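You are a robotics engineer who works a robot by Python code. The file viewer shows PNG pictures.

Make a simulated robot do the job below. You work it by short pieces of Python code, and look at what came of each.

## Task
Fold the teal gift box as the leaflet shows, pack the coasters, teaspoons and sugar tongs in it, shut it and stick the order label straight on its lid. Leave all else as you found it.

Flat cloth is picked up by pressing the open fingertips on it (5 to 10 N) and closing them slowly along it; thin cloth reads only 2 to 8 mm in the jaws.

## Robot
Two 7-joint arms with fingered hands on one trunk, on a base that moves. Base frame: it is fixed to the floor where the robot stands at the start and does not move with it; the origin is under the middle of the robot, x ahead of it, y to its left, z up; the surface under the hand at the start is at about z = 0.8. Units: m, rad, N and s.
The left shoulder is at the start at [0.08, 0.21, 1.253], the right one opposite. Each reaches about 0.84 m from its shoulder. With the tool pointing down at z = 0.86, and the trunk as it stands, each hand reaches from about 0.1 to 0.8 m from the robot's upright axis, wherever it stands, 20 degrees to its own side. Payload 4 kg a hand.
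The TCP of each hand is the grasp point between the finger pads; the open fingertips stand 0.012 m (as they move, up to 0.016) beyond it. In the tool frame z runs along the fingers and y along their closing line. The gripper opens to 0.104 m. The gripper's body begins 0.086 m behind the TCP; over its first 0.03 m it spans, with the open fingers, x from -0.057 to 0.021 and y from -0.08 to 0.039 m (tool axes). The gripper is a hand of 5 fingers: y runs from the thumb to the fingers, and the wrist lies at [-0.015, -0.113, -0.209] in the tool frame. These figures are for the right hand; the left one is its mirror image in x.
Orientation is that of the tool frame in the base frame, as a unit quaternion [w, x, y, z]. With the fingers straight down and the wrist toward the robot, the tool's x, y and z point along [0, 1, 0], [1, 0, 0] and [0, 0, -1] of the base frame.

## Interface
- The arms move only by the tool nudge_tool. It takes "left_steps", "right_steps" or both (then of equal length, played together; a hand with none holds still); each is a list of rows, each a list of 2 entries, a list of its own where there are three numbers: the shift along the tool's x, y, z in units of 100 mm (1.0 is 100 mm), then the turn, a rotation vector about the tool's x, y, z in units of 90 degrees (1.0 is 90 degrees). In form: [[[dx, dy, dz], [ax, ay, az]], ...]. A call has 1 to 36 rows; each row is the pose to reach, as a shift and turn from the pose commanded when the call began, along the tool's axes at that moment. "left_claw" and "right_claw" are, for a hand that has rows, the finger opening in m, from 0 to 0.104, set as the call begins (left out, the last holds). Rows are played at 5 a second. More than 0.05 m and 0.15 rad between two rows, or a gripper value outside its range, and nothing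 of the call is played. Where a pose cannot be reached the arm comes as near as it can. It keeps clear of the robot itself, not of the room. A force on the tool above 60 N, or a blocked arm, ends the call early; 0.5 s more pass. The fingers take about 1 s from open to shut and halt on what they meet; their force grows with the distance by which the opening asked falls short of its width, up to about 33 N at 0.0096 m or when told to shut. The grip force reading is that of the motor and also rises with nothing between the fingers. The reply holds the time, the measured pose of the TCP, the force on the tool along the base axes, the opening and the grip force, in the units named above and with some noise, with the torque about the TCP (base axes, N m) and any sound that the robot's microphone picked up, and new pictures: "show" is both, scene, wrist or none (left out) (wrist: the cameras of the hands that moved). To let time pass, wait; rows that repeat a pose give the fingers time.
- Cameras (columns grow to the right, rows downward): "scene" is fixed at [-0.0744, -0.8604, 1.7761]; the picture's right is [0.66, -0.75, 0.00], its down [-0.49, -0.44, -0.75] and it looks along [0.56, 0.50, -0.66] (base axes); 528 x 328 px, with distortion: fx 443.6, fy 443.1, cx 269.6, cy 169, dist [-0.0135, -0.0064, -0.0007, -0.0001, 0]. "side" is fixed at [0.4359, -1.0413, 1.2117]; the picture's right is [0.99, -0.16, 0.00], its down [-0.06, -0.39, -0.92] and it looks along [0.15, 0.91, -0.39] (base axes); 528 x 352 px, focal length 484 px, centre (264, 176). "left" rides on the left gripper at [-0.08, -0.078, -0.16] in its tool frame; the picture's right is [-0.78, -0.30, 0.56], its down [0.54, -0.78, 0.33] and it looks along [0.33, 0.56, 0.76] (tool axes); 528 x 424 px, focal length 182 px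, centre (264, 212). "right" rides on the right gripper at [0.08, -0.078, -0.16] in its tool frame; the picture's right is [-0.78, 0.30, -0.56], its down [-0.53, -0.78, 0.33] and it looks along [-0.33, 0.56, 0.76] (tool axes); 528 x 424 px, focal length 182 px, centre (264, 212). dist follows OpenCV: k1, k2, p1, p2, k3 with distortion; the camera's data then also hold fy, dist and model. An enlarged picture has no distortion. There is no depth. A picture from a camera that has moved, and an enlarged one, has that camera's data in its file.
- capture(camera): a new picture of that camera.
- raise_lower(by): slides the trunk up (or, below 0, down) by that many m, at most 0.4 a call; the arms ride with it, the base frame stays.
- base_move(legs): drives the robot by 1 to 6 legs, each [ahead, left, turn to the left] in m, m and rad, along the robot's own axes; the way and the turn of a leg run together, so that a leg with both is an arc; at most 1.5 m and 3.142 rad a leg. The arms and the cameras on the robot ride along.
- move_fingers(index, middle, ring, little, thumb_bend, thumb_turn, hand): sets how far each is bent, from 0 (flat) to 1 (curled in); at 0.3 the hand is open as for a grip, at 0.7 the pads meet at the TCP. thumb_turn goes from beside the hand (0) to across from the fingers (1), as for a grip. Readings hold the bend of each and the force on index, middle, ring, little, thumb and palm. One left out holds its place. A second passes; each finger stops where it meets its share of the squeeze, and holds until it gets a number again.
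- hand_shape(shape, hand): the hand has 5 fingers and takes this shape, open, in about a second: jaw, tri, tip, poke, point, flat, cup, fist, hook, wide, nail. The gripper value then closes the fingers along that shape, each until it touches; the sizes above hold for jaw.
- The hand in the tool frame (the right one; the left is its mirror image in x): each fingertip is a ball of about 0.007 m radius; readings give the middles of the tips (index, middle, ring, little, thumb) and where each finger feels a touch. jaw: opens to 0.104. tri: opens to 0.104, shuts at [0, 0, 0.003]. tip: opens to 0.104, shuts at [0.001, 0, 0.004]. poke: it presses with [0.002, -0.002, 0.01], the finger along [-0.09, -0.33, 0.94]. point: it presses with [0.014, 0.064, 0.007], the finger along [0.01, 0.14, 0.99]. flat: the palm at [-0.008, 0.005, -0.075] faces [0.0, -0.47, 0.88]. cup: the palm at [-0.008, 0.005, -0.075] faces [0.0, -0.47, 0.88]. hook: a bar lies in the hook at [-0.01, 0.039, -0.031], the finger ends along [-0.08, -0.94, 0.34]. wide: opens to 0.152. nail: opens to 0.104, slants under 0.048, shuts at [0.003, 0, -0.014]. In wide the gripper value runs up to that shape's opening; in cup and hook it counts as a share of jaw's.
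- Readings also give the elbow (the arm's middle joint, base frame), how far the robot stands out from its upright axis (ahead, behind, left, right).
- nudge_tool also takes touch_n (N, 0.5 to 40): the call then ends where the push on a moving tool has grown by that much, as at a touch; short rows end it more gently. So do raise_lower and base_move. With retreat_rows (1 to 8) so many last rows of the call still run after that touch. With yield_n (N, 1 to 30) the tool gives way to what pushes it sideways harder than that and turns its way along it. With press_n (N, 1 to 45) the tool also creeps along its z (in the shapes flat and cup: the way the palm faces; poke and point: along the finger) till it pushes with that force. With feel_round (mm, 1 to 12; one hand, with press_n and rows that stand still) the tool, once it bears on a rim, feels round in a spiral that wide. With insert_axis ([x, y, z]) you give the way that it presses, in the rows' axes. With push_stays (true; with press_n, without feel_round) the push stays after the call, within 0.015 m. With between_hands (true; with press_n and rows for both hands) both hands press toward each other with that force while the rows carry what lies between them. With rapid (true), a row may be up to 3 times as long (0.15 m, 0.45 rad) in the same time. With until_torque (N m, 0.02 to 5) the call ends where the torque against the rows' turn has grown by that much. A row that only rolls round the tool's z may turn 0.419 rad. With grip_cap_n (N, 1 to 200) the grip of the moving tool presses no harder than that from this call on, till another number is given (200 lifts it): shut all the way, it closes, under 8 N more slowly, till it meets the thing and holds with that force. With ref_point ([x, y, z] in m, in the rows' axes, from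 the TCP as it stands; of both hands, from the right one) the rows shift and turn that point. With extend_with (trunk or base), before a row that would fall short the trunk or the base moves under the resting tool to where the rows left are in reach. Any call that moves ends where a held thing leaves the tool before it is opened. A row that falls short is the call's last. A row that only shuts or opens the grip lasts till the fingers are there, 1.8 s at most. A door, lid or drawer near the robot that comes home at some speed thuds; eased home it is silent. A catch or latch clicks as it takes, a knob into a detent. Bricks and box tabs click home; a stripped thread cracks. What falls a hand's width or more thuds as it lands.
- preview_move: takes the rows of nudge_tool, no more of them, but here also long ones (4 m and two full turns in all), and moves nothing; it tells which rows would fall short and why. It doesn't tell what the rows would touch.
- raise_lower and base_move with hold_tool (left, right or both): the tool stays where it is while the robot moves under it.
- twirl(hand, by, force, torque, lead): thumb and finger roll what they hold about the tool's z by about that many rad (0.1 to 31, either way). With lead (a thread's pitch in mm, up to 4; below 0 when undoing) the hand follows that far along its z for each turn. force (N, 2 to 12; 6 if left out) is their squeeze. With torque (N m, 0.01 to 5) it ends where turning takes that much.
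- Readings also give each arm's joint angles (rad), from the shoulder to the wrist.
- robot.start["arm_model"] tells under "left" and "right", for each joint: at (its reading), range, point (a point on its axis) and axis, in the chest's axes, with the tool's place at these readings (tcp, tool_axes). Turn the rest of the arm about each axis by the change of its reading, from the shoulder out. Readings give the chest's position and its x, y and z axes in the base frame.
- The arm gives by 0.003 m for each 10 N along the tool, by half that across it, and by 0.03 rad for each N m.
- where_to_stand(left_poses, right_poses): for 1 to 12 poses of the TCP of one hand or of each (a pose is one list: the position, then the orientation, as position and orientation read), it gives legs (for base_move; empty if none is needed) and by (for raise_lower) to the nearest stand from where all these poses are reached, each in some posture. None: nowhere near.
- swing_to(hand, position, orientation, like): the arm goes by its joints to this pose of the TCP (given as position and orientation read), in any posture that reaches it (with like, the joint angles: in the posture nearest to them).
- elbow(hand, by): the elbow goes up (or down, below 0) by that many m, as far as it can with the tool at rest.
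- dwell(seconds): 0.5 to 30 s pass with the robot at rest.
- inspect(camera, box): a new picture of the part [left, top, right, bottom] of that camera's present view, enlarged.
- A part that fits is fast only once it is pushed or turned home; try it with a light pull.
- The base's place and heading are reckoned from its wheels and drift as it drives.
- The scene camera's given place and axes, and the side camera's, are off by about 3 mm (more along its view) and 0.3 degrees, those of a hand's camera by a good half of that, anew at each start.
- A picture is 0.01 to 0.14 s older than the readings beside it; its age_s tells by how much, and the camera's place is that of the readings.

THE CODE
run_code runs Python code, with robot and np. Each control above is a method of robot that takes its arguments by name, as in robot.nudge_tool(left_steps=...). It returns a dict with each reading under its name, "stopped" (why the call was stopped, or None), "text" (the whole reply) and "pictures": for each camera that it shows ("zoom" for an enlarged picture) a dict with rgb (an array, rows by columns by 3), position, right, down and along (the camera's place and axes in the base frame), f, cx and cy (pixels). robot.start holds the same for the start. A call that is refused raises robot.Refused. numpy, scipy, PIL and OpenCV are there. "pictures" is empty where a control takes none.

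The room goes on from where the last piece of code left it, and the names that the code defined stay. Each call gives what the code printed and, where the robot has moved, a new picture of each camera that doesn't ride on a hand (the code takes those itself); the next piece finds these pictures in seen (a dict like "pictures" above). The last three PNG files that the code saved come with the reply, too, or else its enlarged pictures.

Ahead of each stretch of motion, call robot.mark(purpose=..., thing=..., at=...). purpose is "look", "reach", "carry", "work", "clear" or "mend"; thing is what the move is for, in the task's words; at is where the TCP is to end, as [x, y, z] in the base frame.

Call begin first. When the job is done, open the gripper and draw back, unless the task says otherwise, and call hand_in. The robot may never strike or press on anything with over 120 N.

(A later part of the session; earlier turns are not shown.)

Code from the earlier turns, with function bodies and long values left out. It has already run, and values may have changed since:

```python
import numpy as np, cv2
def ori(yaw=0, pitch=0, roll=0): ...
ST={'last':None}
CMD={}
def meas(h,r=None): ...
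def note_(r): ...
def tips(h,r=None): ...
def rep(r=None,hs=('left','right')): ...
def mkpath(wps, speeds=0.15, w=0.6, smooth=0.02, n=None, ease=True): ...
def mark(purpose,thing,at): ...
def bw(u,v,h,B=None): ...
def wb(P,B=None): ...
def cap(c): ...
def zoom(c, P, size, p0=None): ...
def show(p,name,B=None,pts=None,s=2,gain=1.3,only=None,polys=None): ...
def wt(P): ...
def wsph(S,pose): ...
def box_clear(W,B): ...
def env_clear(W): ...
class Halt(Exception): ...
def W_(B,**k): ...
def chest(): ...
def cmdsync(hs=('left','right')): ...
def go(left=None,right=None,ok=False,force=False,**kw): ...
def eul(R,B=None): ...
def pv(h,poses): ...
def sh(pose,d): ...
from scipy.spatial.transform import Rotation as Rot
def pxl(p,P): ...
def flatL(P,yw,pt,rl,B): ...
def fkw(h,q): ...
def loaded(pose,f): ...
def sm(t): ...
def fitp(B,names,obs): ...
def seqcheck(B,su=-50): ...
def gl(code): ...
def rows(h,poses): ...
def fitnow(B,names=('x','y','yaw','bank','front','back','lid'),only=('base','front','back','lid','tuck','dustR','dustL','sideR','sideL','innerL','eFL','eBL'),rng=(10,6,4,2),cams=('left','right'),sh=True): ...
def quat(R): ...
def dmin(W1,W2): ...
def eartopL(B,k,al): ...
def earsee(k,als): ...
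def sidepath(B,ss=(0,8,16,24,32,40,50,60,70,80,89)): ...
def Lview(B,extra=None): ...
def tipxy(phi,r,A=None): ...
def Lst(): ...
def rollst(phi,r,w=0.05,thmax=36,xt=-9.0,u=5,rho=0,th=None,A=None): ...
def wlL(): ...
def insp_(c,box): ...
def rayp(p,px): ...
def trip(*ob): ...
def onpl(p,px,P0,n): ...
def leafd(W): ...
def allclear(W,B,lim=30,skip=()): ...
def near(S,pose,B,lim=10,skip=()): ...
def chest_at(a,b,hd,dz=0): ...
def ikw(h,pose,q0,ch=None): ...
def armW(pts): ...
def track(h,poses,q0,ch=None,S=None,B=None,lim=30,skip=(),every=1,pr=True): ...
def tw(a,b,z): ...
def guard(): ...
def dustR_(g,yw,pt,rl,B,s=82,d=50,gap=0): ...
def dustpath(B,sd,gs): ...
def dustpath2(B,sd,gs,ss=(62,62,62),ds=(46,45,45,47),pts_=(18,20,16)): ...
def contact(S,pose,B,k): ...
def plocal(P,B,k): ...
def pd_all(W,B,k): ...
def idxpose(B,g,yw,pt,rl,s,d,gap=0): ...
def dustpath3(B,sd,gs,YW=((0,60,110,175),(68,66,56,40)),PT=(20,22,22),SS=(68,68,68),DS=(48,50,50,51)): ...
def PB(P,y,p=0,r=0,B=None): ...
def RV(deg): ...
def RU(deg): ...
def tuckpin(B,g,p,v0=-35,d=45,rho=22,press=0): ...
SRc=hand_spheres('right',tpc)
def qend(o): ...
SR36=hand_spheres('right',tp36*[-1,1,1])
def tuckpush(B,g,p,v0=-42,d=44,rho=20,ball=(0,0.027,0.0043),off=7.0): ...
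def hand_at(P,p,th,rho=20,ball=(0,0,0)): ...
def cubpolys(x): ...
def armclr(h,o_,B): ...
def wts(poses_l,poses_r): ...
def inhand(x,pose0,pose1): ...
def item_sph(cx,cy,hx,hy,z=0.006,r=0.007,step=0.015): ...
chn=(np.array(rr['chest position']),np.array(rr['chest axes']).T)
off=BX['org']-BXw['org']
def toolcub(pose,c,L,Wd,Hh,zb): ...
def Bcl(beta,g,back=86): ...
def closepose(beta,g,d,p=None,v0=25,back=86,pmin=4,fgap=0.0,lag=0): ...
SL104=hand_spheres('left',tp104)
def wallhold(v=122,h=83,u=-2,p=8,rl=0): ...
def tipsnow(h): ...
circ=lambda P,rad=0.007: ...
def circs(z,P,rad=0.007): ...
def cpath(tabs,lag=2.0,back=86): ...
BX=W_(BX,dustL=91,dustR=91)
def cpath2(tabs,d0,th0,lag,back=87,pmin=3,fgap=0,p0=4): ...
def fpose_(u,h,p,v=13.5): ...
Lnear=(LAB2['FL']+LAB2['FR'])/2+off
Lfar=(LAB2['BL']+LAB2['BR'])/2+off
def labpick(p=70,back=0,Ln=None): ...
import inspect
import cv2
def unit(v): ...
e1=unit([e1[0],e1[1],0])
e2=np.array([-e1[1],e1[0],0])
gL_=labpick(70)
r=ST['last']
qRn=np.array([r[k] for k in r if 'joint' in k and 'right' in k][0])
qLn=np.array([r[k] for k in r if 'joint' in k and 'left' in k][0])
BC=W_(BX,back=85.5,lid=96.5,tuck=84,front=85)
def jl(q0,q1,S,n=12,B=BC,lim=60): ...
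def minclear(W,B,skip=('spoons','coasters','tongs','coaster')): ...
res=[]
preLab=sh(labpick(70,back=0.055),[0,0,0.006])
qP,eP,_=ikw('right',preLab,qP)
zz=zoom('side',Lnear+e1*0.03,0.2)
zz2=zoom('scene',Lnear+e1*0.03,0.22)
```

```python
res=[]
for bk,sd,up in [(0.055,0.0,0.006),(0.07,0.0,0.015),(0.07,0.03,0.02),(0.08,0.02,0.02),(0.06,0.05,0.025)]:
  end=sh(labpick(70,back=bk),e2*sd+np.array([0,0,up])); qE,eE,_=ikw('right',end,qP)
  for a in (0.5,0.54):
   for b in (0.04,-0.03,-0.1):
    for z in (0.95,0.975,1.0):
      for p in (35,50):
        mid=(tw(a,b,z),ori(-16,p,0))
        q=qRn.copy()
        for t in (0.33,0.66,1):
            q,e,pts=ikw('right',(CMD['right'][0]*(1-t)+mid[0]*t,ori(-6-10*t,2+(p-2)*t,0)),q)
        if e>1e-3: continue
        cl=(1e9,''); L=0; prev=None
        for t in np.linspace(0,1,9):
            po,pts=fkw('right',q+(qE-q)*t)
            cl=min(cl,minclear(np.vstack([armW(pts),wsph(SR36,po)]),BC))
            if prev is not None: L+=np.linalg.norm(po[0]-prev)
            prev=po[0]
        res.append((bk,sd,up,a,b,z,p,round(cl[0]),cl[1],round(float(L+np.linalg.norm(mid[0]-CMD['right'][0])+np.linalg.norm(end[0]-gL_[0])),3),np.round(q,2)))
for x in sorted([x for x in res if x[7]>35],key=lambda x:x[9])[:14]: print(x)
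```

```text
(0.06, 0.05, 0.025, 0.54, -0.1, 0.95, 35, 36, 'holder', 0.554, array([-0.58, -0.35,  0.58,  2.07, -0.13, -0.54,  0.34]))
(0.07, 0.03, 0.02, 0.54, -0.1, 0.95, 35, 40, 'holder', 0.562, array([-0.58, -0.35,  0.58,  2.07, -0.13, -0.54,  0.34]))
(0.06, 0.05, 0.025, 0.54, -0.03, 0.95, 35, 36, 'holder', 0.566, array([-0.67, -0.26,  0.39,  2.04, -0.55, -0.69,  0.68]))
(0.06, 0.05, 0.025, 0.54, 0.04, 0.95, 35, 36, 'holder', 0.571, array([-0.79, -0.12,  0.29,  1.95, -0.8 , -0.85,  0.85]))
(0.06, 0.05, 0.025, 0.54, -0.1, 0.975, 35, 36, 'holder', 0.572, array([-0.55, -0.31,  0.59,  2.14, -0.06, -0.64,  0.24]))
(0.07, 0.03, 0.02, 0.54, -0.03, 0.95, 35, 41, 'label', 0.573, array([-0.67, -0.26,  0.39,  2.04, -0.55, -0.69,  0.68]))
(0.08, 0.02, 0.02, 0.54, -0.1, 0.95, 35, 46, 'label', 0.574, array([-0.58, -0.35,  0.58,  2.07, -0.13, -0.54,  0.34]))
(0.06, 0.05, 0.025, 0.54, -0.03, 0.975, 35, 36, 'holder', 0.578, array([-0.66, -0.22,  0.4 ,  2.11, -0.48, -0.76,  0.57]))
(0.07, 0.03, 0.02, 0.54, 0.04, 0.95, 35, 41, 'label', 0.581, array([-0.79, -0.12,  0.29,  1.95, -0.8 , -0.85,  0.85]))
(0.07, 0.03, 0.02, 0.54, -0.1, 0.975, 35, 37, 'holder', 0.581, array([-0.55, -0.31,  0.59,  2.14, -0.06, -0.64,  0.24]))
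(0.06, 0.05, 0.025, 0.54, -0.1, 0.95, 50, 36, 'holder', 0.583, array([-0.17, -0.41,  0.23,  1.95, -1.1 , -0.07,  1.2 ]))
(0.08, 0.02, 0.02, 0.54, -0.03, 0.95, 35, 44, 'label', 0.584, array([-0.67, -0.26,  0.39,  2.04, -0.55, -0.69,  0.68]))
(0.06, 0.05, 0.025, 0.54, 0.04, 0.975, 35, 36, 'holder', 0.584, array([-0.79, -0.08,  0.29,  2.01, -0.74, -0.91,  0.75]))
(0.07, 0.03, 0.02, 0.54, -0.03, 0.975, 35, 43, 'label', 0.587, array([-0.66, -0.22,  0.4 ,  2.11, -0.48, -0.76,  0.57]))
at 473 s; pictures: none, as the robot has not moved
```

```python
SLc=SRc.copy(); SLc[:,0]*=-1
def lidh(u): return 76-5*(85-u)/155
for p in (56,66,76):
  plR=PB((-38,-20,98),0,p,0,BC); qq,ee,pp=ikw('right',plR,[-0.9,0.3,0.5,1.0,0,0.5,0.]); WR=np.vstack([armW(pp),wsph(SRc,plR)])
  print('R pitch',p,np.round(qq,2),round(ee,4),allclear(WR,BC,40,('spoons','tongs','coasters')))
for y in (-45,-60,-75,-90):
  for p in (0,10,20):
    pl=PB((50,-20,lidh(50)+11),y,p,0,BC); q,e,pts=ikw('left',pl,qLn); WL=np.vstack([armW(pts),wsph(SLc,pl)])
    print(y,p,np.round(q,2),round(e,4),'d(R)=%.0f'%dmin(WL,WR))
```

```text
R pitch 56 [-1.7   0.3   1.22  1.24  0.82  0.56 -1.07] 0.0 lid:11(thumb) tuck:23(thumb) front:24(thumb)
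R pitch 66 [-1.49  0.26  0.94  1.07  0.61  0.79 -0.79] 0.0 lid:11(thumb) front:17(thumb) tuck:19(thumb)
R pitch 76 [-1.28  0.3   0.8   0.85  0.36  1.04 -0.58] 0.0 front:8(thumb) lid:11(thumb) tuck:15(thumb)
-45 0 [ 0.12  0.79 -0.51  1.02  0.62 -1.14 -0.44] 0.0 d(R)=58
-45 10 [ 0.16  0.66 -0.46  1.13  0.68 -1.01 -0.56] 0.0 d(R)=52
-45 20 [ 0.19  0.54 -0.39  1.18  0.8  -0.87 -0.74] 0.0 d(R)=41
-60 0 [ 0.12  0.87 -0.51  0.88  0.82 -1.19 -0.78] 0.0 d(R)=61
-60 10 [ 0.17  0.76 -0.45  0.96  0.92 -1.11 -0.91] 0.0 d(R)=57
-60 20 [ 0.2   0.67 -0.37  0.99  1.07 -1.04 -1.1 ] 0.0 d(R)=54
-75 0 [ 0.09  0.97 -0.5   0.68  0.98 -1.28 -1.11] 0.0 d(R)=64
-75 10 [ 0.14  0.9  -0.43  0.72  1.09 -1.24 -1.24] 0.0 d(R)=63
-75 20 [ 0.17  0.84 -0.34  0.7   1.23 -1.23 -1.4 ] 0.0 d(R)=62
-90 0 [ 0.03  1.12 -0.49  0.39  1.09 -1.36 -1.46] 0.0 d(R)=61
-90 10 [ 0.07  1.1  -0.41  0.34  1.2  -1.37 -1.59] 0.0 d(R)=61
-90 20 [ 0.08  1.11 -0.33  0.21  1.32 -1.39 -1.77] 0.0 d(R)=61
at 473 s; pictures: none, as the robot has not moved
```

```python
endS=sh(labpick(70,back=0.075),e2*0.025+np.array([0,0,0.02])); qE,eE,_=ikw('right',endS,qP)
mid=(tw(0.54,-0.05,0.955),ori(-16,35,0))
wR=[CMD['right'],(tw(0.545,0.17,0.952),ori(-8,10,0)),mid]
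pR=mkpath(wR,0.16)
mL=meas('left'); print(mL[0],wb(mL[0],BC))
waitL=PB((35,140,165),-65,12,0,BC)
wL=[CMD['left'],sh(CMD['left'],[0,0,0.055]),waitL]
pL=mkpath(wL,[0.07,0.11],n=len(pR))
print(len(pR),len(pL))
o=track('right',pR,qRn,S=SR36,B=BC,lim=45,skip=('spoons','tongs','coasters'),every=2)
o2=track('left',pL,qLn,S=SL104,B=BC,lim=45,skip=('spoons','tongs','coasters'),every=2)
print(pv('right',pR)); print(pv('left',pL))
```

```text
[0.6292 0.2175 0.8636] [-27.07240764 177.55082787  64.        ]
13 13
[0.55  0.248 0.93 ] [-0.84  0.67  0.25  1.29 -0.5  -1.34  0.5 ]  
[0.547 0.204 0.942] [-0.83  0.54  0.25  1.51 -0.49 -1.35  0.46]  
[0.545 0.147 0.952] [-0.8   0.37  0.27  1.73 -0.48 -1.3   0.43]  
[0.543 0.087 0.953] [-0.77  0.17  0.3   1.9  -0.47 -1.16  0.44]  
[0.542 0.028 0.954] [-0.72 -0.03  0.35  2.01 -0.46 -0.98  0.48]  
[ 0.54  -0.029  0.955] [-0.66 -0.22  0.41  2.07 -0.44 -0.75  0.54]  
[ 0.54  -0.05   0.955] [-0.63 -0.28  0.44  2.07 -0.44 -0.65  0.57]  
[0.527 0.406 0.848] [ 0.53  0.89 -0.4   0.53  1.2  -1.71 -1.86]  sideL:-7(middle) eFL:-7(middle) stripL:-7(middle) innerL:-4(middle) dustL:1(ring) lid:3(middle) eBL:3(ring) table:22(thumb) tuck:30(index) front:42(index)
[0.527 0.406 0.859] [ 0.54  0.89 -0.39  0.58  1.2  -1.73 -1.82]  stripL:-7(index) sideL:-7(index) eFL:-5(index) innerL:-4(middle) dustL:1(middle) lid:2(middle) eBL:10(ring) tuck:30(index) table:33(thumb) front:43(index)
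[0.528 0.405 0.884] [ 0.56  0.88 -0.39  0.67  1.21 -1.77 -1.74]  stripL:14(middle) innerL:16(middle) sideL:16(middle) eFL:19(index) lid:20(middle) dustL:21(middle) eBL:32(ring) tuck:42(index)
[0.541 0.4   0.912] [ 0.55  0.87 -0.37  0.79  1.2  -1.74 -1.59]  stripL:41(middle) innerL:43(middle) sideL:43(middle)
[0.569 0.391 0.94 ] [ 0.53  0.85 -0.36  0.94  1.16 -1.64 -1.36]  
[0.592 0.383 0.96 ] [ 0.5   0.85 -0.36  1.03  1.09 -1.55 -1.18]  
[0.597 0.381 0.965] [ 0.49  0.85 -0.36  1.05  1.07 -1.53 -1.14]  
['every row is in reach']
['every row is in reach']
at 475 s; pictures: scene, side
```

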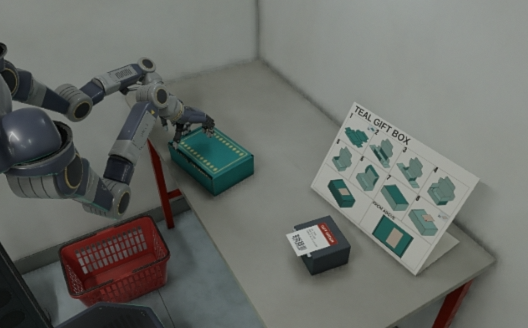

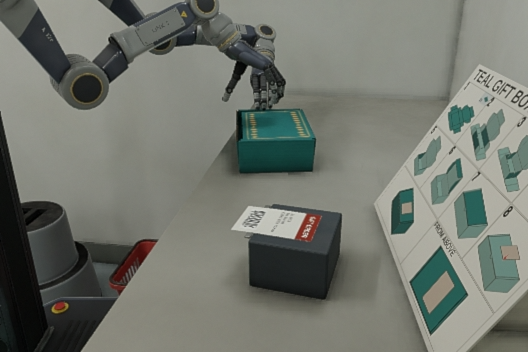

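```python
cmdsync()
print(CMD['left'][0],CMD['right'][0])
wL=[CMD['left'],sh(CMD['left'],[0,0,0.06]),waitL]
pR=mkpath([CMD['right']]+wR[1:],0.15)
pL=mkpath(wL,[0.07,0.12],n=len(pR))
mark('reach','order label',endS[0])
try:
    r=go(left=pL,right=pR,left_claw=0.11,right_claw=0.036,show='wrist')
except Halt as e:
    print('HALT',e); cmdsync()
rep(); r=ST['last']; print(r['text'][:1500])
```

```text
[0.6278  0.21905 0.84685] [0.60215 0.06555 0.9285 ]
left rows 13 err mm [ 0.9 -0.3 -1.3] deg [-0.1  0.1 -0.2]
right rows 13 err mm [-2.   0.8  0.2] deg [-0.2  0.   0. ]
t 482.6 stopped None
  left p [0.6877 0.1731 0.9633] F [0.0, -0.2, 0.4] w 0.1066 ff [0.0, 0.0, 0.1, 0.0, 0.0, 0.1] q [ 0.49  0.84 -0.33  1.07  1.06 -1.55 -1.14]
  right p [ 0.4948 -0.2167  0.9552] F [-0.4, -0.3, -0.2] w 0.037 ff [0.0, 0.1, 0.1, 0.0, 0.0, 0.0] q [-0.66 -0.3   0.44  2.09 -0.46 -0.66  0.61]
  > left joints allow a turn about the tool's z of: [1.047, -3.665]
  > right joints allow a turn about the tool's z of: [5.236, -1.745]
t 482.6 stopped None
  left p [0.6877 0.1731 0.9633] F [0.0, -0.2, 0.4] w 0.1066 ff [0.0, 0.0, 0.1, 0.0, 0.0, 0.1] q [ 0.49  0.84 -0.33  1.07  1.06 -1.55 -1.14]
  right p [ 0.4948 -0.2167  0.9552] F [-0.4, -0.3, -0.2] w 0.037 ff [0.0, 0.1, 0.1, 0.0, 0.0, 0.0] q [-0.66 -0.3   0.44  2.09 -0.46 -0.66  0.61]
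  > left joints allow a turn about the tool's z of: [1.047, -3.665]
  > right joints allow a turn about the tool's z of: [5.236, -1.745]
time: 482.6
left_position: [0.6877, 0.1731, 0.9633]
left_orientation: [0.104, 0.981, 0.16, 0.016]
left_ft_force: [0.0, -0.2, 0.4]
left_moment: [-0.02, -0.02, 0.03]
left_grip_width: 0.1066
left_grip_force: 0.1
left_shape: wide
left_bend: [0.3, 0.29, 0.28, 0.29, 0.36, 0.97]
left_finger forces: [0.0, 0.0, 0.1, 0.0, 0.0, 0.1]
left_fingertips: [[-0.0058, 0.0576, 0.0024], [0.0108, 0.0619, 0.0027], [0.0274, 0.062, -0.0014], [0.0431, 0.0574, -0.0195], [0.0004, -0.0617, 0.0003]]
left_joint angles: [0.487, 0.841, -0.332, 1.072, 1.059, -1.546, -1.14]
left_elbow: [0.3686, 0.3274, 1.0395]
right_position: [0.4948, -0.2167, 0.9552]
right_orientation: [0.241, 0.761, 0.574, 0.18]
right_ft_force: [-0.4, -0.3, -0.2]
right_moment: [0.02, 0.0, 0.02]
right_grip_width: 0.037
right_grip_force: 0.2
right_shape: wide
right_bend: [0.56, 0.56, 0.56, 0.56, 0.56, 1.0]
right_finger forces: [0.0, 0.1, 0.1, 0.0, 0.0, 0.0]
right_fingertips: [[0.006, 0.0252, 0.0041], [-0.0118, 0.0262, 0.0039], [-0.027, 0.0264, -0.0002], [-0.0428, 0.0274, -0.0113], [-0.0001, -0.0262, 0.0036]]
right_joint angles: [-0.658, -0.305, 0.443, 2.093, -0.463, -0.665, 0.607]
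right_elbow: [0.0008, -0.2034, 0.9737]
left joints allow a turn about the tool's z of: [1.047, -3.665]
right joints allow a turn about the tool's z of: [5.236, -1.745]
trunk travel left (down, up): [-0.627, 0.213]
robot x, y, heading: [0.0545, 0.0611, -0.171]
stands out: [0.675, 0.27, 0.417, 0.326]
chest position: [0.0591, 0.0601, 1.2516]
chest axes: [[0.9853, -0.170
at 483 s; pictures: scene, side
```

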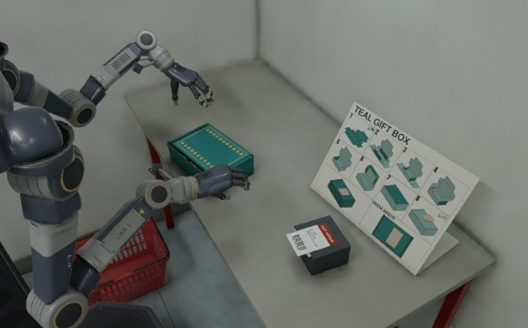

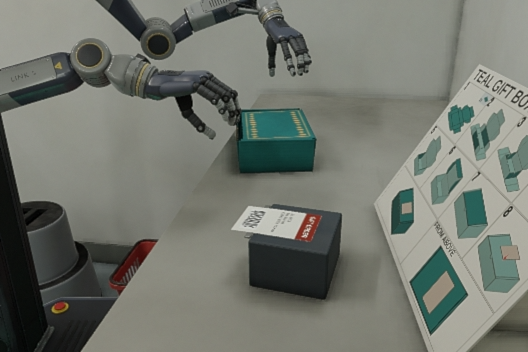

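```python
qRn=np.array(ST['last']['right_joint angles']); qLn=np.array(ST['last']['left_joint angles'])
qE,eE,_=ikw('right',endS,qP); print(np.round(qE,2))
jl(qRn,qE,SR36,n=8,lim=70)
zS=zoom('scene',bw(0,0,50,BC),0.40); zD=zoom('side',bw(0,0,50,BC),0.32); pLw=cap('left'); zL=zoom('left',bw(0,0,74,BC),0.42); pRw=cap('right')
show(zS,'a.png'); show(zD,'b.png'); show(zL,'c.png')
```

```text
[-0.14 -0.32  0.37  1.42  0.17  0.75 -0.03]
0.00 [ 0.538 -0.051  0.957] [-9.6 35.2 -0.2] elb [ 0.06 -0.19  0.97] 
0.12 [ 0.549 -0.048  0.941] [-6.  37.6 -0.1] elb [ 0.06 -0.19  0.97] 
0.25 [ 0.558 -0.05   0.928] [-3.9 40.8  0.3] elb [ 0.05 -0.18  0.97] 
0.38 [ 0.566 -0.058  0.918] [-3.3 44.7  0.8] elb [ 0.05 -0.18  0.97] 
0.50 [ 0.571 -0.073  0.911] [-4.1 49.3  1.3] elb [ 0.05 -0.17  0.97] 
0.62 [ 0.573 -0.094  0.906] [-6.3 54.3  1.5] elb [ 0.04 -0.16  0.97] label:68(little) holder:69(little)
0.75 [ 0.57  -0.123  0.902] [-10.   59.6   1.5] elb [ 0.04 -0.16  0.97] label:51(ring) holder:53(ring)
0.88 [ 0.562 -0.157  0.899] [-14.8  64.8   1.1] elb [ 0.04 -0.15  0.97] label:43(middle) holder:45(middle) table:67(thumb)
1.00 [ 0.547 -0.196  0.896] [-20.4  70.    0. ] elb [ 0.03 -0.15  0.97] label:50(index) holder:50(index) table:63(thumb)
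at 483 s; pictures: a.png, b.png, c.png
```

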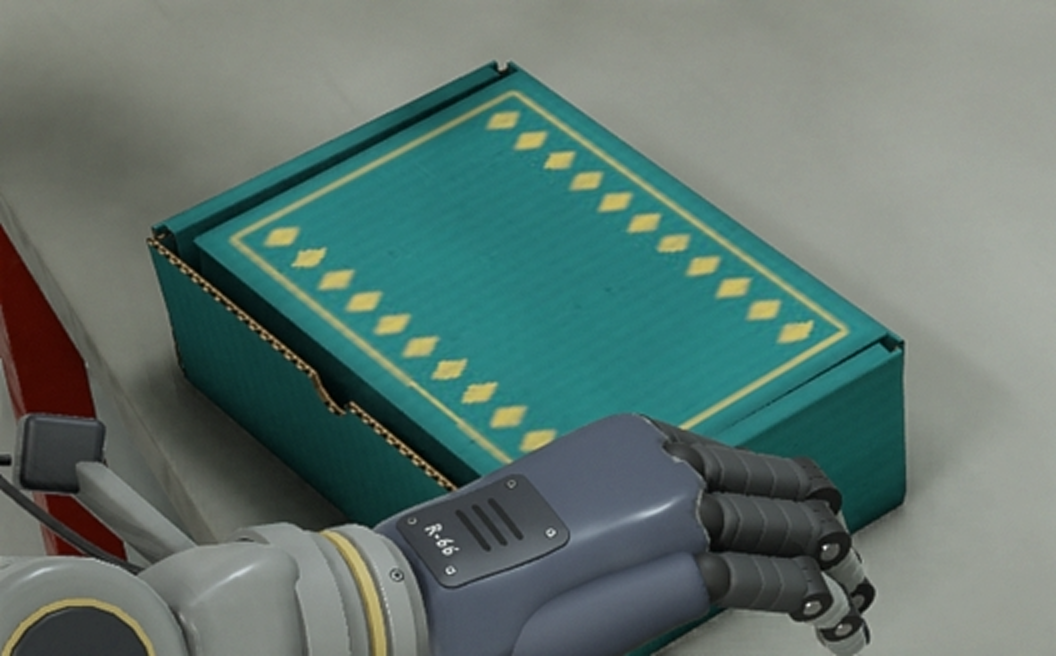

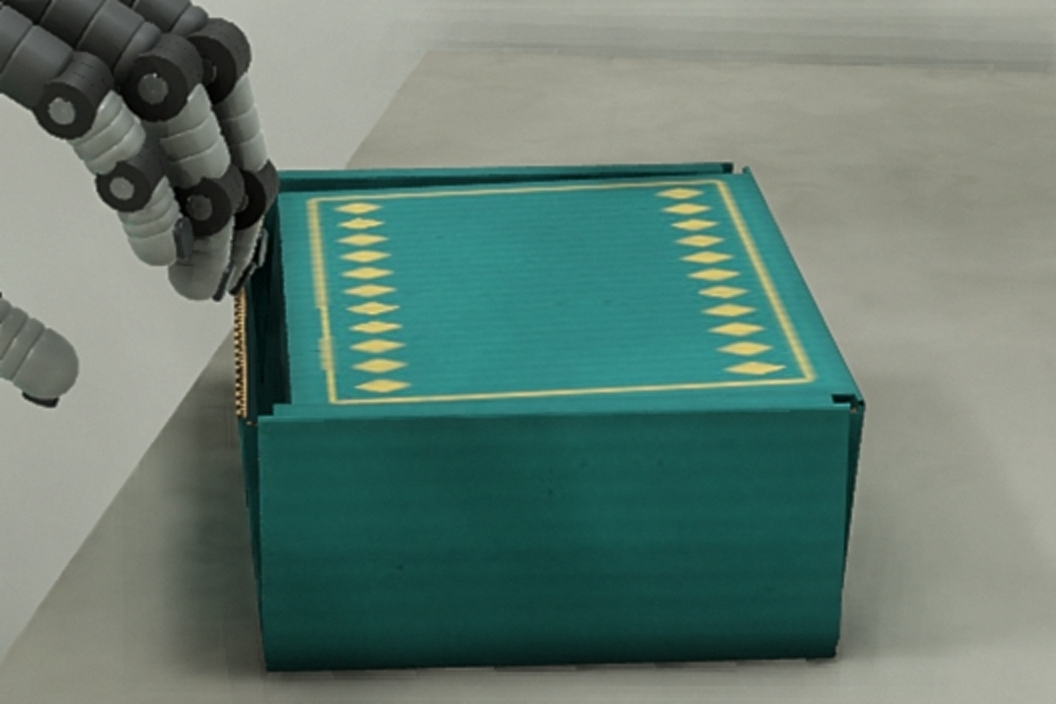

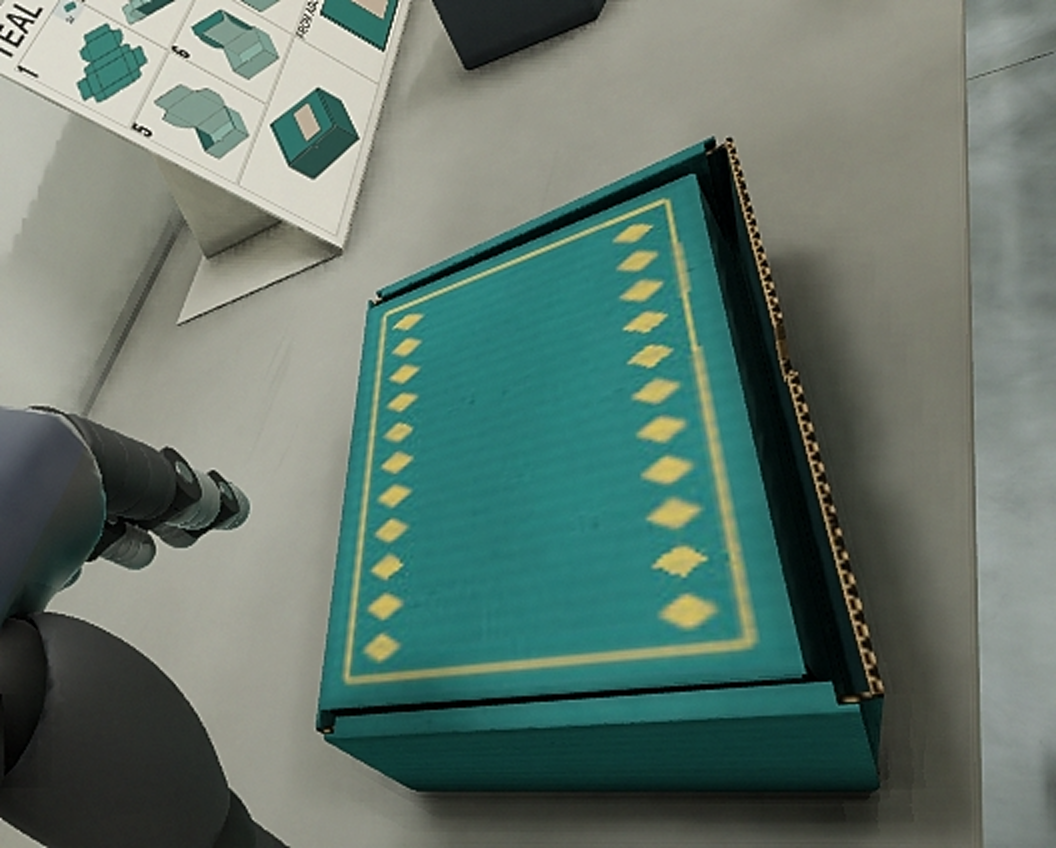

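```python
from scipy import ndimage as ndi
def blobs(p,guess,rad=22):
    im=cv2.resize(np.asarray(p['rgb']).astype(np.float32),None,fx=2,fy=2,interpolation=cv2.INTER_CUBIC)
    y=im[...,0]; out=[]
    for gx,gy in guess:
        x0,y0=int(gx-2*rad),int(gy-rad); w=y[max(y0,0):y0+2*rad,max(x0,0):x0+4*rad]
        bg=np.percentile(w,20); pk=y[int(gy)-2:int(gy)+3,int(gx)-2:int(gx)+3].mean()
        lab,n=ndi.label(w>(bg+pk)/2); k=lab[int(gy)-max(y0,0),int(gx)-max(x0,0)]
        if k==0: out.append((np.nan,np.nan)); continue
        cy,cx=ndi.center_of_mass(lab==k); out.append((cx+max(x0,0),cy+max(y0,0)))
    return np.array(out)
# order: left -> right
gS_b=[(502,120),(530,140),(559,160),(586,180),(615,201),(644,223),(673,243),(703,265),(733,288),(764,310),(795,332)]
gS_f=[(281,237),(309,258),(337,279),(364,301),(391,323),(420,346),(449,369),(480,392),(510,416)]
gD_b=[(680,193),(686,209),(693,225),(700,241),(707,258),(714,274),(722,292),(729,311),(737,330),(745,349),(754,369)]
gD_f=[(357,209),(359,224),(362,240),(364,257),(366,273),(369,291),(372,309),(374,327),(377,346),(380,366),(383,386)]
gL_b=[(381,647),(384,606),(387,567),(391,530),(393,495),(397,462),(398,432),(402,402),(404,374),(406,347),(408,322)]
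gL_f=[(689,611),(680,560),(673,513),(667,469),(662,428),(656,391),(650,355),(646,322),(641,291),(637,261),(633,233)]
bS=[blobs(zS,gS_b),blobs(zS,gS_f)]; bD=[blobs(zD,gD_b),blobs(zD,gD_f)]; bL=[blobs(zL,gL_b),blobs(zL,gL_f)]
from scipy.optimize import least_squares
def lidpts(x):
    R=Rot.from_euler('ZYX',x[3:6],degrees=True).as_matrix()
    return [np.array([x[:3]/1000+R@np.array([s*x[6],(5-i)*x[7],0])/1000 for i in range(11)]) for s in (1,-1)],R
def fitlid(obs,x0,free):
    def f(z):
        x=x0.copy(); x[free]=z; P,_=lidpts(x); r=[]
        for p,b,w in obs:
            for k in (0,1):
                d=(pxl(p,P[k][:len(b[k])])-b[k]); r+=list(np.nan_to_num(d).ravel()*w)
        return np.array(r)
    s=least_squares(f,x0[free],loss='soft_l1'); x=x0.copy(); x[free]=s.x; return x,np.sqrt(np.mean(s.fun**2))
x0=np.r_[bw(8,0,73,BC)*1000,-6.3,-2,0,53,17.5]
xf,e=fitlid([(zS,bS,1),(zD,bD,1)],x0,list(range(8))); print('fixed',np.round(xf,2),e)
for nm,ob in (('scene',(zS,bS,1)),('side',(zD,bD,1)),('left',(zL,bL,1))):
    x,e=fitlid([ob],xf,list(range(6))); print(nm,np.round(x,2),round(e,2),np.round(wb(x[:3]/1000,BC),1))
    if nm=='left': xl=x
P,Rl=lidpts(xl); c=xl[:3]/1000
for nm,px in dict(FR=(695,174),FL=(805,673),BL=(320,712),BR=(368,306),bFR=(668,201),bFL=(752,642),bBL=(349,682),bBR=(384,311)).items():
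    print(nm,np.round(Rl.T@(onpl(zL,px,c,Rl[:,2])-c)*1000,1))
print(off)
```

```text
fixed [639.59  37.13 872.98  -5.81  -1.57   0.    52.24  17.92] 0.3866679991124677
scene [639.3   36.66 873.57  -5.79  -1.49  -0.1   52.24  17.92] 0.25 [ 2.6 -1.1 74. ]
side [639.57  37.4  872.85  -5.81  -1.58   0.02  52.24  17.92] 0.34 [ 2.8 -0.4 73.3]
left [643.78  36.62 873.15  -5.95  -1.66  -0.2   52.24  17.92] 0.28 [ 7.1 -0.7 73.6]
FR [ -77.9 -110.8    0. ]
FL [-77.7 112.1  -0. ]
BL [ 76.7 114.1  -0. ]
BR [  77.4 -114.2    0. ]
bFR [ -66.7 -100.7   -0. ]
bFL [-67.1 101.7  -0. ]
bBL [ 65.  102.7  -0. ]
bBR [  67.  -104.8    0. ]
[0.00137969 0.00197106 0.        ]
at 483 s; pictures: none, as the robot has not moved
```

```python
LIDc=np.array([0.6428,0.0372,0.8731]); LIDR=Rot.from_euler('ZYX',[-5.95,-1.6,0],degrees=True).as_matrix()
mark('reach','order label',gL_[0])
r=note_(robot.swing_to(hand='right',position=[float(x) for x in endS[0]],orientation=[float(x) for x in quat(endS[1])],like=[float(x) for x in qE]))
rep(); print(ST['last']['text'][:300])
cmdsync(); print(CMD['right'][0]-endS[0], eul(CMD['right'][1]),eul(endS[1]))
pRw=cap('right'); zR=zoom('right',Lnear+e1*0.04,0.25)
labc=np.array([Lnear+e2*0.038,Lnear-e2*0.038,Lfar-e2*0.038,Lfar+e2*0.038])
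show(pRw,'a.png',polys=[labc]); show(zR,'b.png',polys=[labc],gain=1.0)
```

```text
Traceback (most recent call last):
  File "code322", line 3, in <module>
    r=note_(robot.swing_to(hand='right',position=[float(x) for x in endS[0]],orientation=[float(x) for x in quat(endS[1])],like=[float(x) for x in qE]))
            ~~~~~~~~~~~~~~^^^^^^^^^^^^^^^^^^^^^^^^^^^^^^^^^^^^^^^^^^^^^^^^^^^^^^^^^^^^^^^^^^^^^^^^^^^^^^^^^^^^^^^^^^^^^^^^^^^^^^^^^^^^^^^^^^^^^^^^^^^^^
Refused: it found no way there; nothing moved
at 483 s; pictures: scene, side
```

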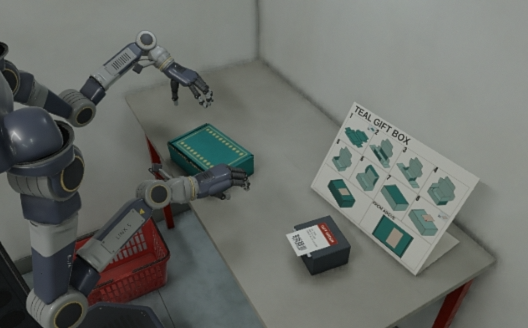

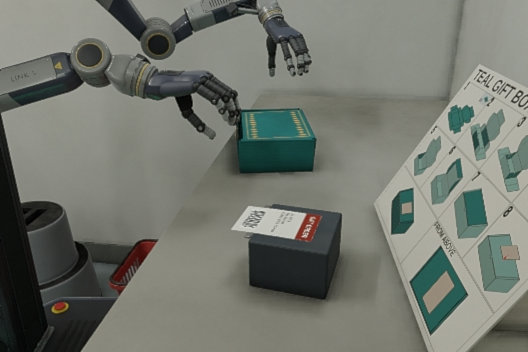

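```python
print(quat(endS[1]), quat(CMD['right'][1]), ST['last']['right_orientation'])
def jposes(q0,q1,n):
    return [fkw('right',q0+(q1-q0)*t)[0] for t in np.linspace(0,1,n+1)[1:]]
jp=jposes(qRn,qE,14)
print(pv('right',jp))
print(pv('right',jp+[sh(labpick(70,0.04),[0,0,0.005]),gL_]))
print(pv('right',[endS,gL_]))
print(robot.where_to_stand(right_poses=[[float(x) for x in np.r_[p_[0],quat(p_[1])]] for p_ in (endS,gL_)])['text'])
```

```text
[0.4882457632539484, 0.6972872135914088, 0.42988441868107224, 0.30100831051938576] [0.2401543295612741, 0.7616722234015592, 0.5739611887950452, 0.1809692676906193] [0.241, 0.761, 0.574, 0.18]
['every row is in reach']
['every row is in reach']
['every row is in reach']
legs: []
by: 0.0
at 483 s; pictures: scene, side
```

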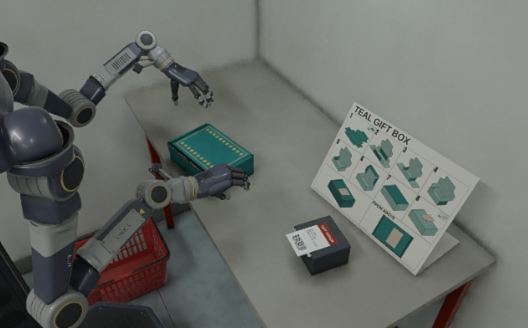

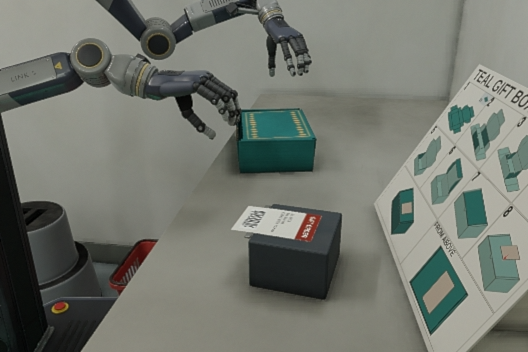

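```python
t=robot.preview_move(right_steps=rows('right',jp)); print(t['text'][:1500]); print([k for k in t])
for q_,p_ in zip([qRn+(qE-qRn)*t for t in np.linspace(0,1,15)[1:]],jp): print(np.round(q_,2),np.round(wt(p_[0]),3),eul(p_[1]))
print('min-norm tracking'); o=track('right',jp,qRn,S=SR36,B=BC,lim=70,skip=('spoons','tongs','coasters'))
print('straight'); st=mkpath([CMD['right'],endS],0.12); o=track('right',st,qRn,S=SR36,B=BC,lim=70,skip=('spoons','tongs','coasters'))
```

```text
every row is in reach
right fingertips at the last pose, as now bent (base frame): [[0.471, -0.358, 0.918], [0.463, -0.373, 0.918], [0.453, -0.386, 0.92], [0.436, -0.395, 0.926], [0.452, -0.355, 0.87]]
['stopped', 'text', 'every row is in reach', 'right fingertips at the last pose, as now bent (base frame)', 'pictures']
[-0.62 -0.31  0.44  2.04 -0.42 -0.56  0.56] [ 0.544 -0.048  0.947] [-7.4 36.4 -0.2]
[-0.58 -0.31  0.43  2.   -0.37 -0.46  0.52] [ 0.55  -0.048  0.939] [-5.6 38.  -0.1]
[-0.55 -0.31  0.43  1.95 -0.33 -0.36  0.47] [ 0.556 -0.049  0.931] [-4.4 39.8  0.2]
[-0.51 -0.31  0.42  1.9  -0.28 -0.26  0.42] [ 0.561 -0.051  0.925] [-3.6 41.8  0.4]
[-0.47 -0.31  0.42  1.85 -0.24 -0.16  0.38] [ 0.565 -0.056  0.919] [-3.3 44.1  0.7]
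[-0.44 -0.31  0.41  1.8  -0.19 -0.06  0.33] [ 0.568 -0.064  0.915] [-3.4 46.6  1. ]
[-0.4  -0.31  0.41  1.76 -0.15  0.04  0.29] [ 0.571 -0.073  0.911] [-4.1 49.3  1.3]
[-0.36 -0.31  0.4   1.71 -0.1   0.14  0.24] [ 0.572 -0.084  0.908] [-5.2 52.1  1.4]
[-0.33 -0.32  0.4   1.66 -0.06  0.24  0.19] [ 0.572 -0.098  0.905] [-6.8 55.1  1.5]
[-0.29 -0.32  0.39  1.61 -0.01  0.34  0.15] [ 0.571 -0.114  0.903] [-8.8 58.1  1.5]
[-0.25 -0.32  0.39  1.56  0.03  0.44  0.1 ] [ 0.568 -0.132  0.901] [-11.2  61.1   1.4]
[-0.22 -0.32  0.38  1.52  0.08  0.55  0.06] [ 0.563 -0.152  0.899] [-14.   64.1   1.2]
[-0.18 -0.32  0.38  1.47  0.12  0.65  0.01] [ 0.556 -0.173  0.897] [-17.1  67.1   0.7]
[-0.14 -0.32  0.37  1.42  0.17  0.75 -0.03] [ 0.547 -0.196  0.896] [-20.4  70.    0. ]
min-norm tracking
[ 0.544 -0.048  0.947] [-0.67 -0.31  0.47  2.04 -0.43 -0.57  0.59]  
[ 0.55  -0.048  0.939] [-0.67 -0.32  0.5   2.   -0.41 -0.47  0.58]  
[ 0.556 -0.049  0.931] [-0.67 -0.33  0.52  1.95 -0.4  -0.38  0.58]  
[ 0.561 -0.051  0.925] [-0.65 -0.33  0.52  1.9  -0.42 -0.28  0.6 ]  
[ 0.565 -0.056  0.919] [-0.6  -0.33  0.5   1.85 -0.46 -0.18  0.63]  
[ 0.568 -0.064  0.915] [-0.5  -0.32  0.46  1.8  -0.5  -0.07  0.66]  
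[ 0.571 -0.073  0.911] [-0.35 -0.31  0.37  1.76 -0.54  0.05  0.67]  
[ 0.572 -0.084  0.908] [-0.17 -0.29  0.27  1.71 -0.53  0.16  0.62]  
[ 0.572 -0.098  0.905] [-0.03 -0.29  0.2   1.66 -0.49  0.27  0.55]  label:65(little) holder:66(little)
[ 0.571 -0.114  0.903] [ 0.08 -0.29  0.15  1.61 -0.42  0.37  0.47]  label:56(little) holder:58(little)
[ 0.568 -0.132  0.901] [ 0.17 -0.29  0.11  1.56 -0.36  0.47  0.39]  label:47(ring) holder:48(ring) table:70(thumb)
[ 0.563 -0.152  0.899] [ 0.24 -0.29  0.09  1.52 -0.3   0.56  0.32]  label:44(ring) holder:45(ring) table:68(thumb)
[ 0.556 -0.173  0.897] [ 0.3  -0.29  0.08  1.47 -0.23  0.66  0.25]  label:45(middle) holder:46(thumb) table:65(thumb)
[ 0.547 -0.196  0.896] [ 0.36 -0.29  0.07  1.42 -0.18  0.75  0.19]  label:50(index) holder:50(index) table:63(thumb)
straight
[ 0.54  -0.052  0.954] [-0.65 -0.3   0.44  2.08 -0.47 -0.65  0.62]  
[ 0.541 -0.062  0.95 ] [-0.62 -0.34  0.42  2.06 -0.56 -0.57  0.71]  
[ 0.541 -0.079  0.943] [-0.51 -0.39  0.36  2.01 -0.76 -0.42  0.9 ]  
[ 0.542 -0.101  0.934] [-0.21 -0.4   0.2   1.93 -1.17 -0.21  1.25]  
[ 0.543 -0.123  0.925] [-0.33 -0.44  0.31  1.84 -1.98 -0.27  2.12]  
[ 0.544 -0.145  0.916] [-0.55 -0.48  0.46  1.73 -2.19 -0.48  2.42]  label:68(middle) holder:69(middle)
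[ 0.545 -0.167  0.907] [-0.67 -0.49  0.54  1.6  -2.3  -0.65  2.59]  label:58(middle) holder:59(middle)
[ 0.546 -0.184  0.9  ] [-0.74 -0.48  0.6   1.5  -2.37 -0.78  2.7 ]  label:52(index) holder:53(index) table:68(thumb)
[ 0.546 -0.193  0.897] [-0.77 -0.46  0.63  1.43 -2.41 -0.85  2.75]  label:50(index) holder:51(index) table:64(thumb)
[ 0.546 -0.196  0.896] [-0.78 -0.46  0.64  1.42 -2.42 -0.87  2.77]  label:50(index) holder:50(index) table:63(thumb)
at 483 s; pictures: scene, side
```

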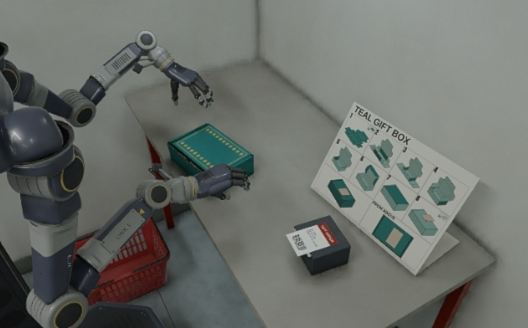

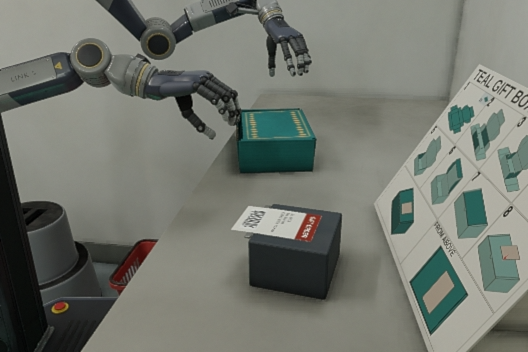

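```python
ts=np.linspace(0,1,15)[1:]; ts=0.5*ts+0.5*(3*ts**2-2*ts**3)
jp=[fkw('right',qRn+(qE-qRn)*t)[0] for t in ts]
d0=CMD['right'][0]-fkw('right',qRn)[0][0]; d1=endS[0]-jp[-1][0]
jp=[sh(p_,d0*(1-t)+d1*t) for p_,t in zip(jp,ts)]; jp[-1]=endS
seq=jp+[gL_,sh(labpick(70,0.04),[0,0,0.06]),PB((-70,-150,150),-5,66,0,BC),PB((-38,-20,140),0,66,0,BC),PB((-38,-20,98),0,66,0,BC),PB((-110,-20,100),0,66,0,BC)]
print(pv('right',seq))
mark('reach','order label',gL_[0])
r=go(right=jp)
pRw=cap('right'); zR=zoom('right',Lnear+e1*0.04,0.25)
labc=np.array([Lnear+e2*0.038,Lnear-e2*0.038,Lfar-e2*0.038,Lfar+e2*0.038])
show(pRw,'a.png',polys=[labc]); show(zR,'b.png',polys=[labc],gain=1.0)
```

```text
['every row is in reach']
right rows 14 err mm [-0.   0.9 -0.9] deg [ 0.2  0.1 -0.2]
t 485.9 stopped None
  right p [ 0.4571 -0.3567  0.8947] F [0.6, 0.1, -0.6] w 0.037 ff [0.0, 0.0, 0.1, 0.0, 0.1, 0.0] q [ 0.32 -0.29  0.1   1.42 -0.15  0.75  0.17]
  > right joints allow a turn about the tool's z of: [2.967, -2.793]
at 486 s; pictures: scene, side, a.png, b.png
```

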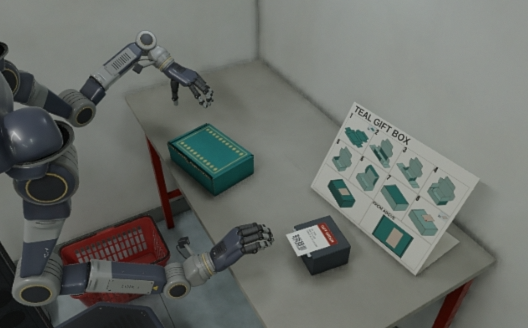

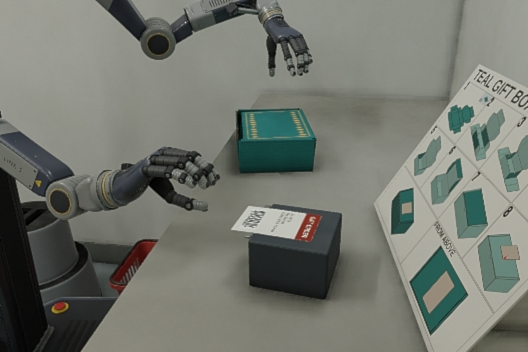

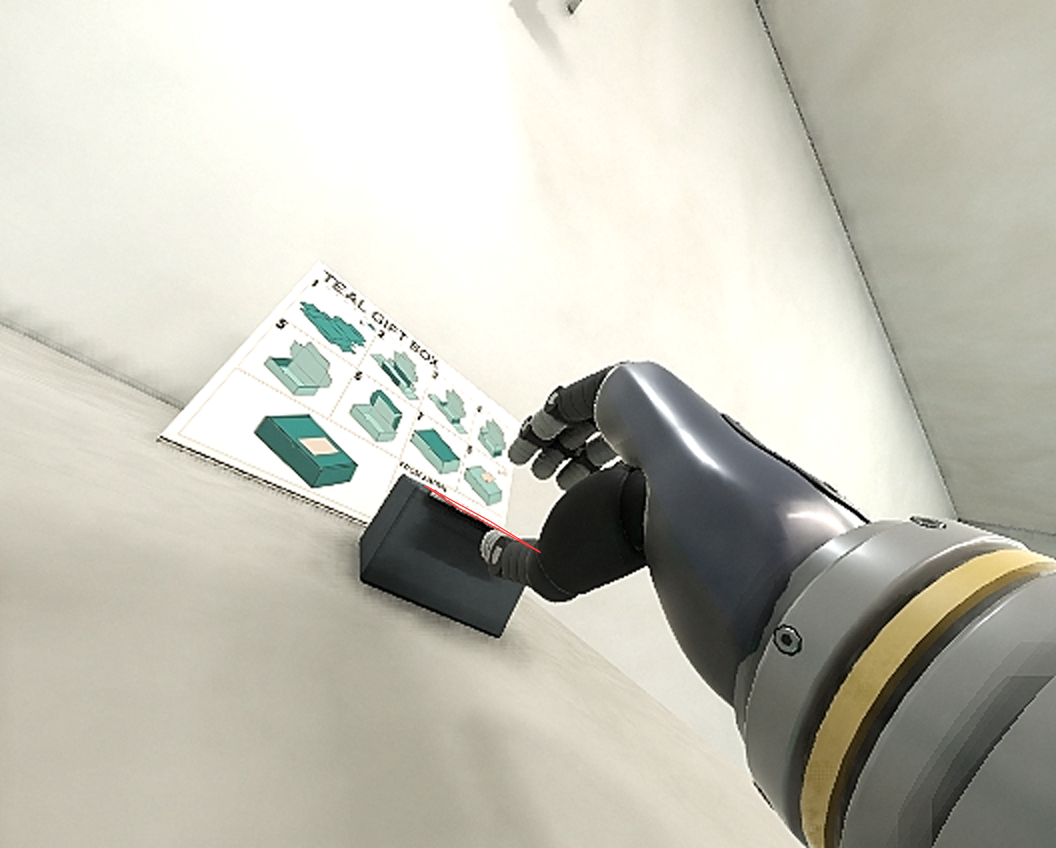

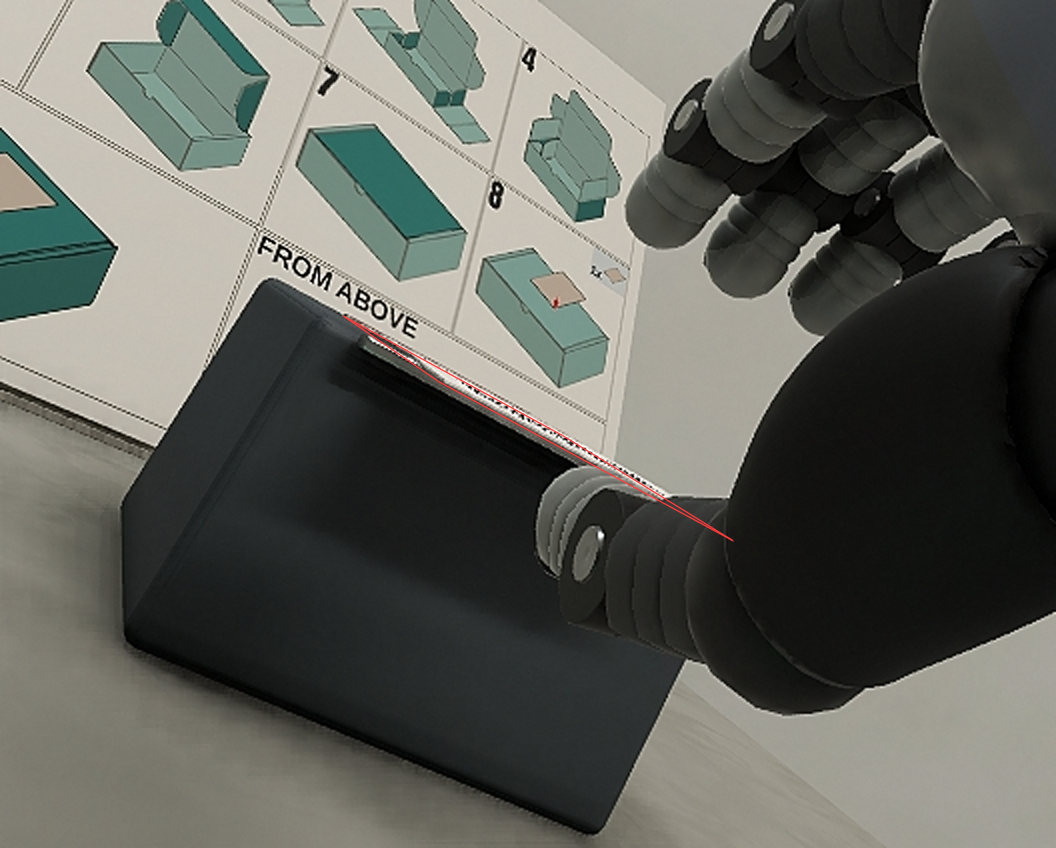

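```python
tp=tips('right'); print(np.round(tp,4))
c_=(tp[0]+tp[4])/2+e1*0.03
zz=zoom('side',c_,0.22); zz2=zoom('scene',c_,0.24)
show(zz,'a.png',pts=tp,polys=[labc],gain=1.1); show(zz2,'b.png',pts=tp,polys=[labc],gain=1.1)
zS=zoom('scene',bw(0,0,50,BC),0.40); show(zS,'c.png')
```

```text
[[ 0.471  -0.3571  0.917 ]
 [ 0.463  -0.373   0.9179]
 [ 0.4528 -0.3849  0.9195]
 [ 0.4366 -0.3944  0.9242]
 [ 0.452  -0.3542  0.8689]]
at 486 s; pictures: a.png, b.png, c.png
```

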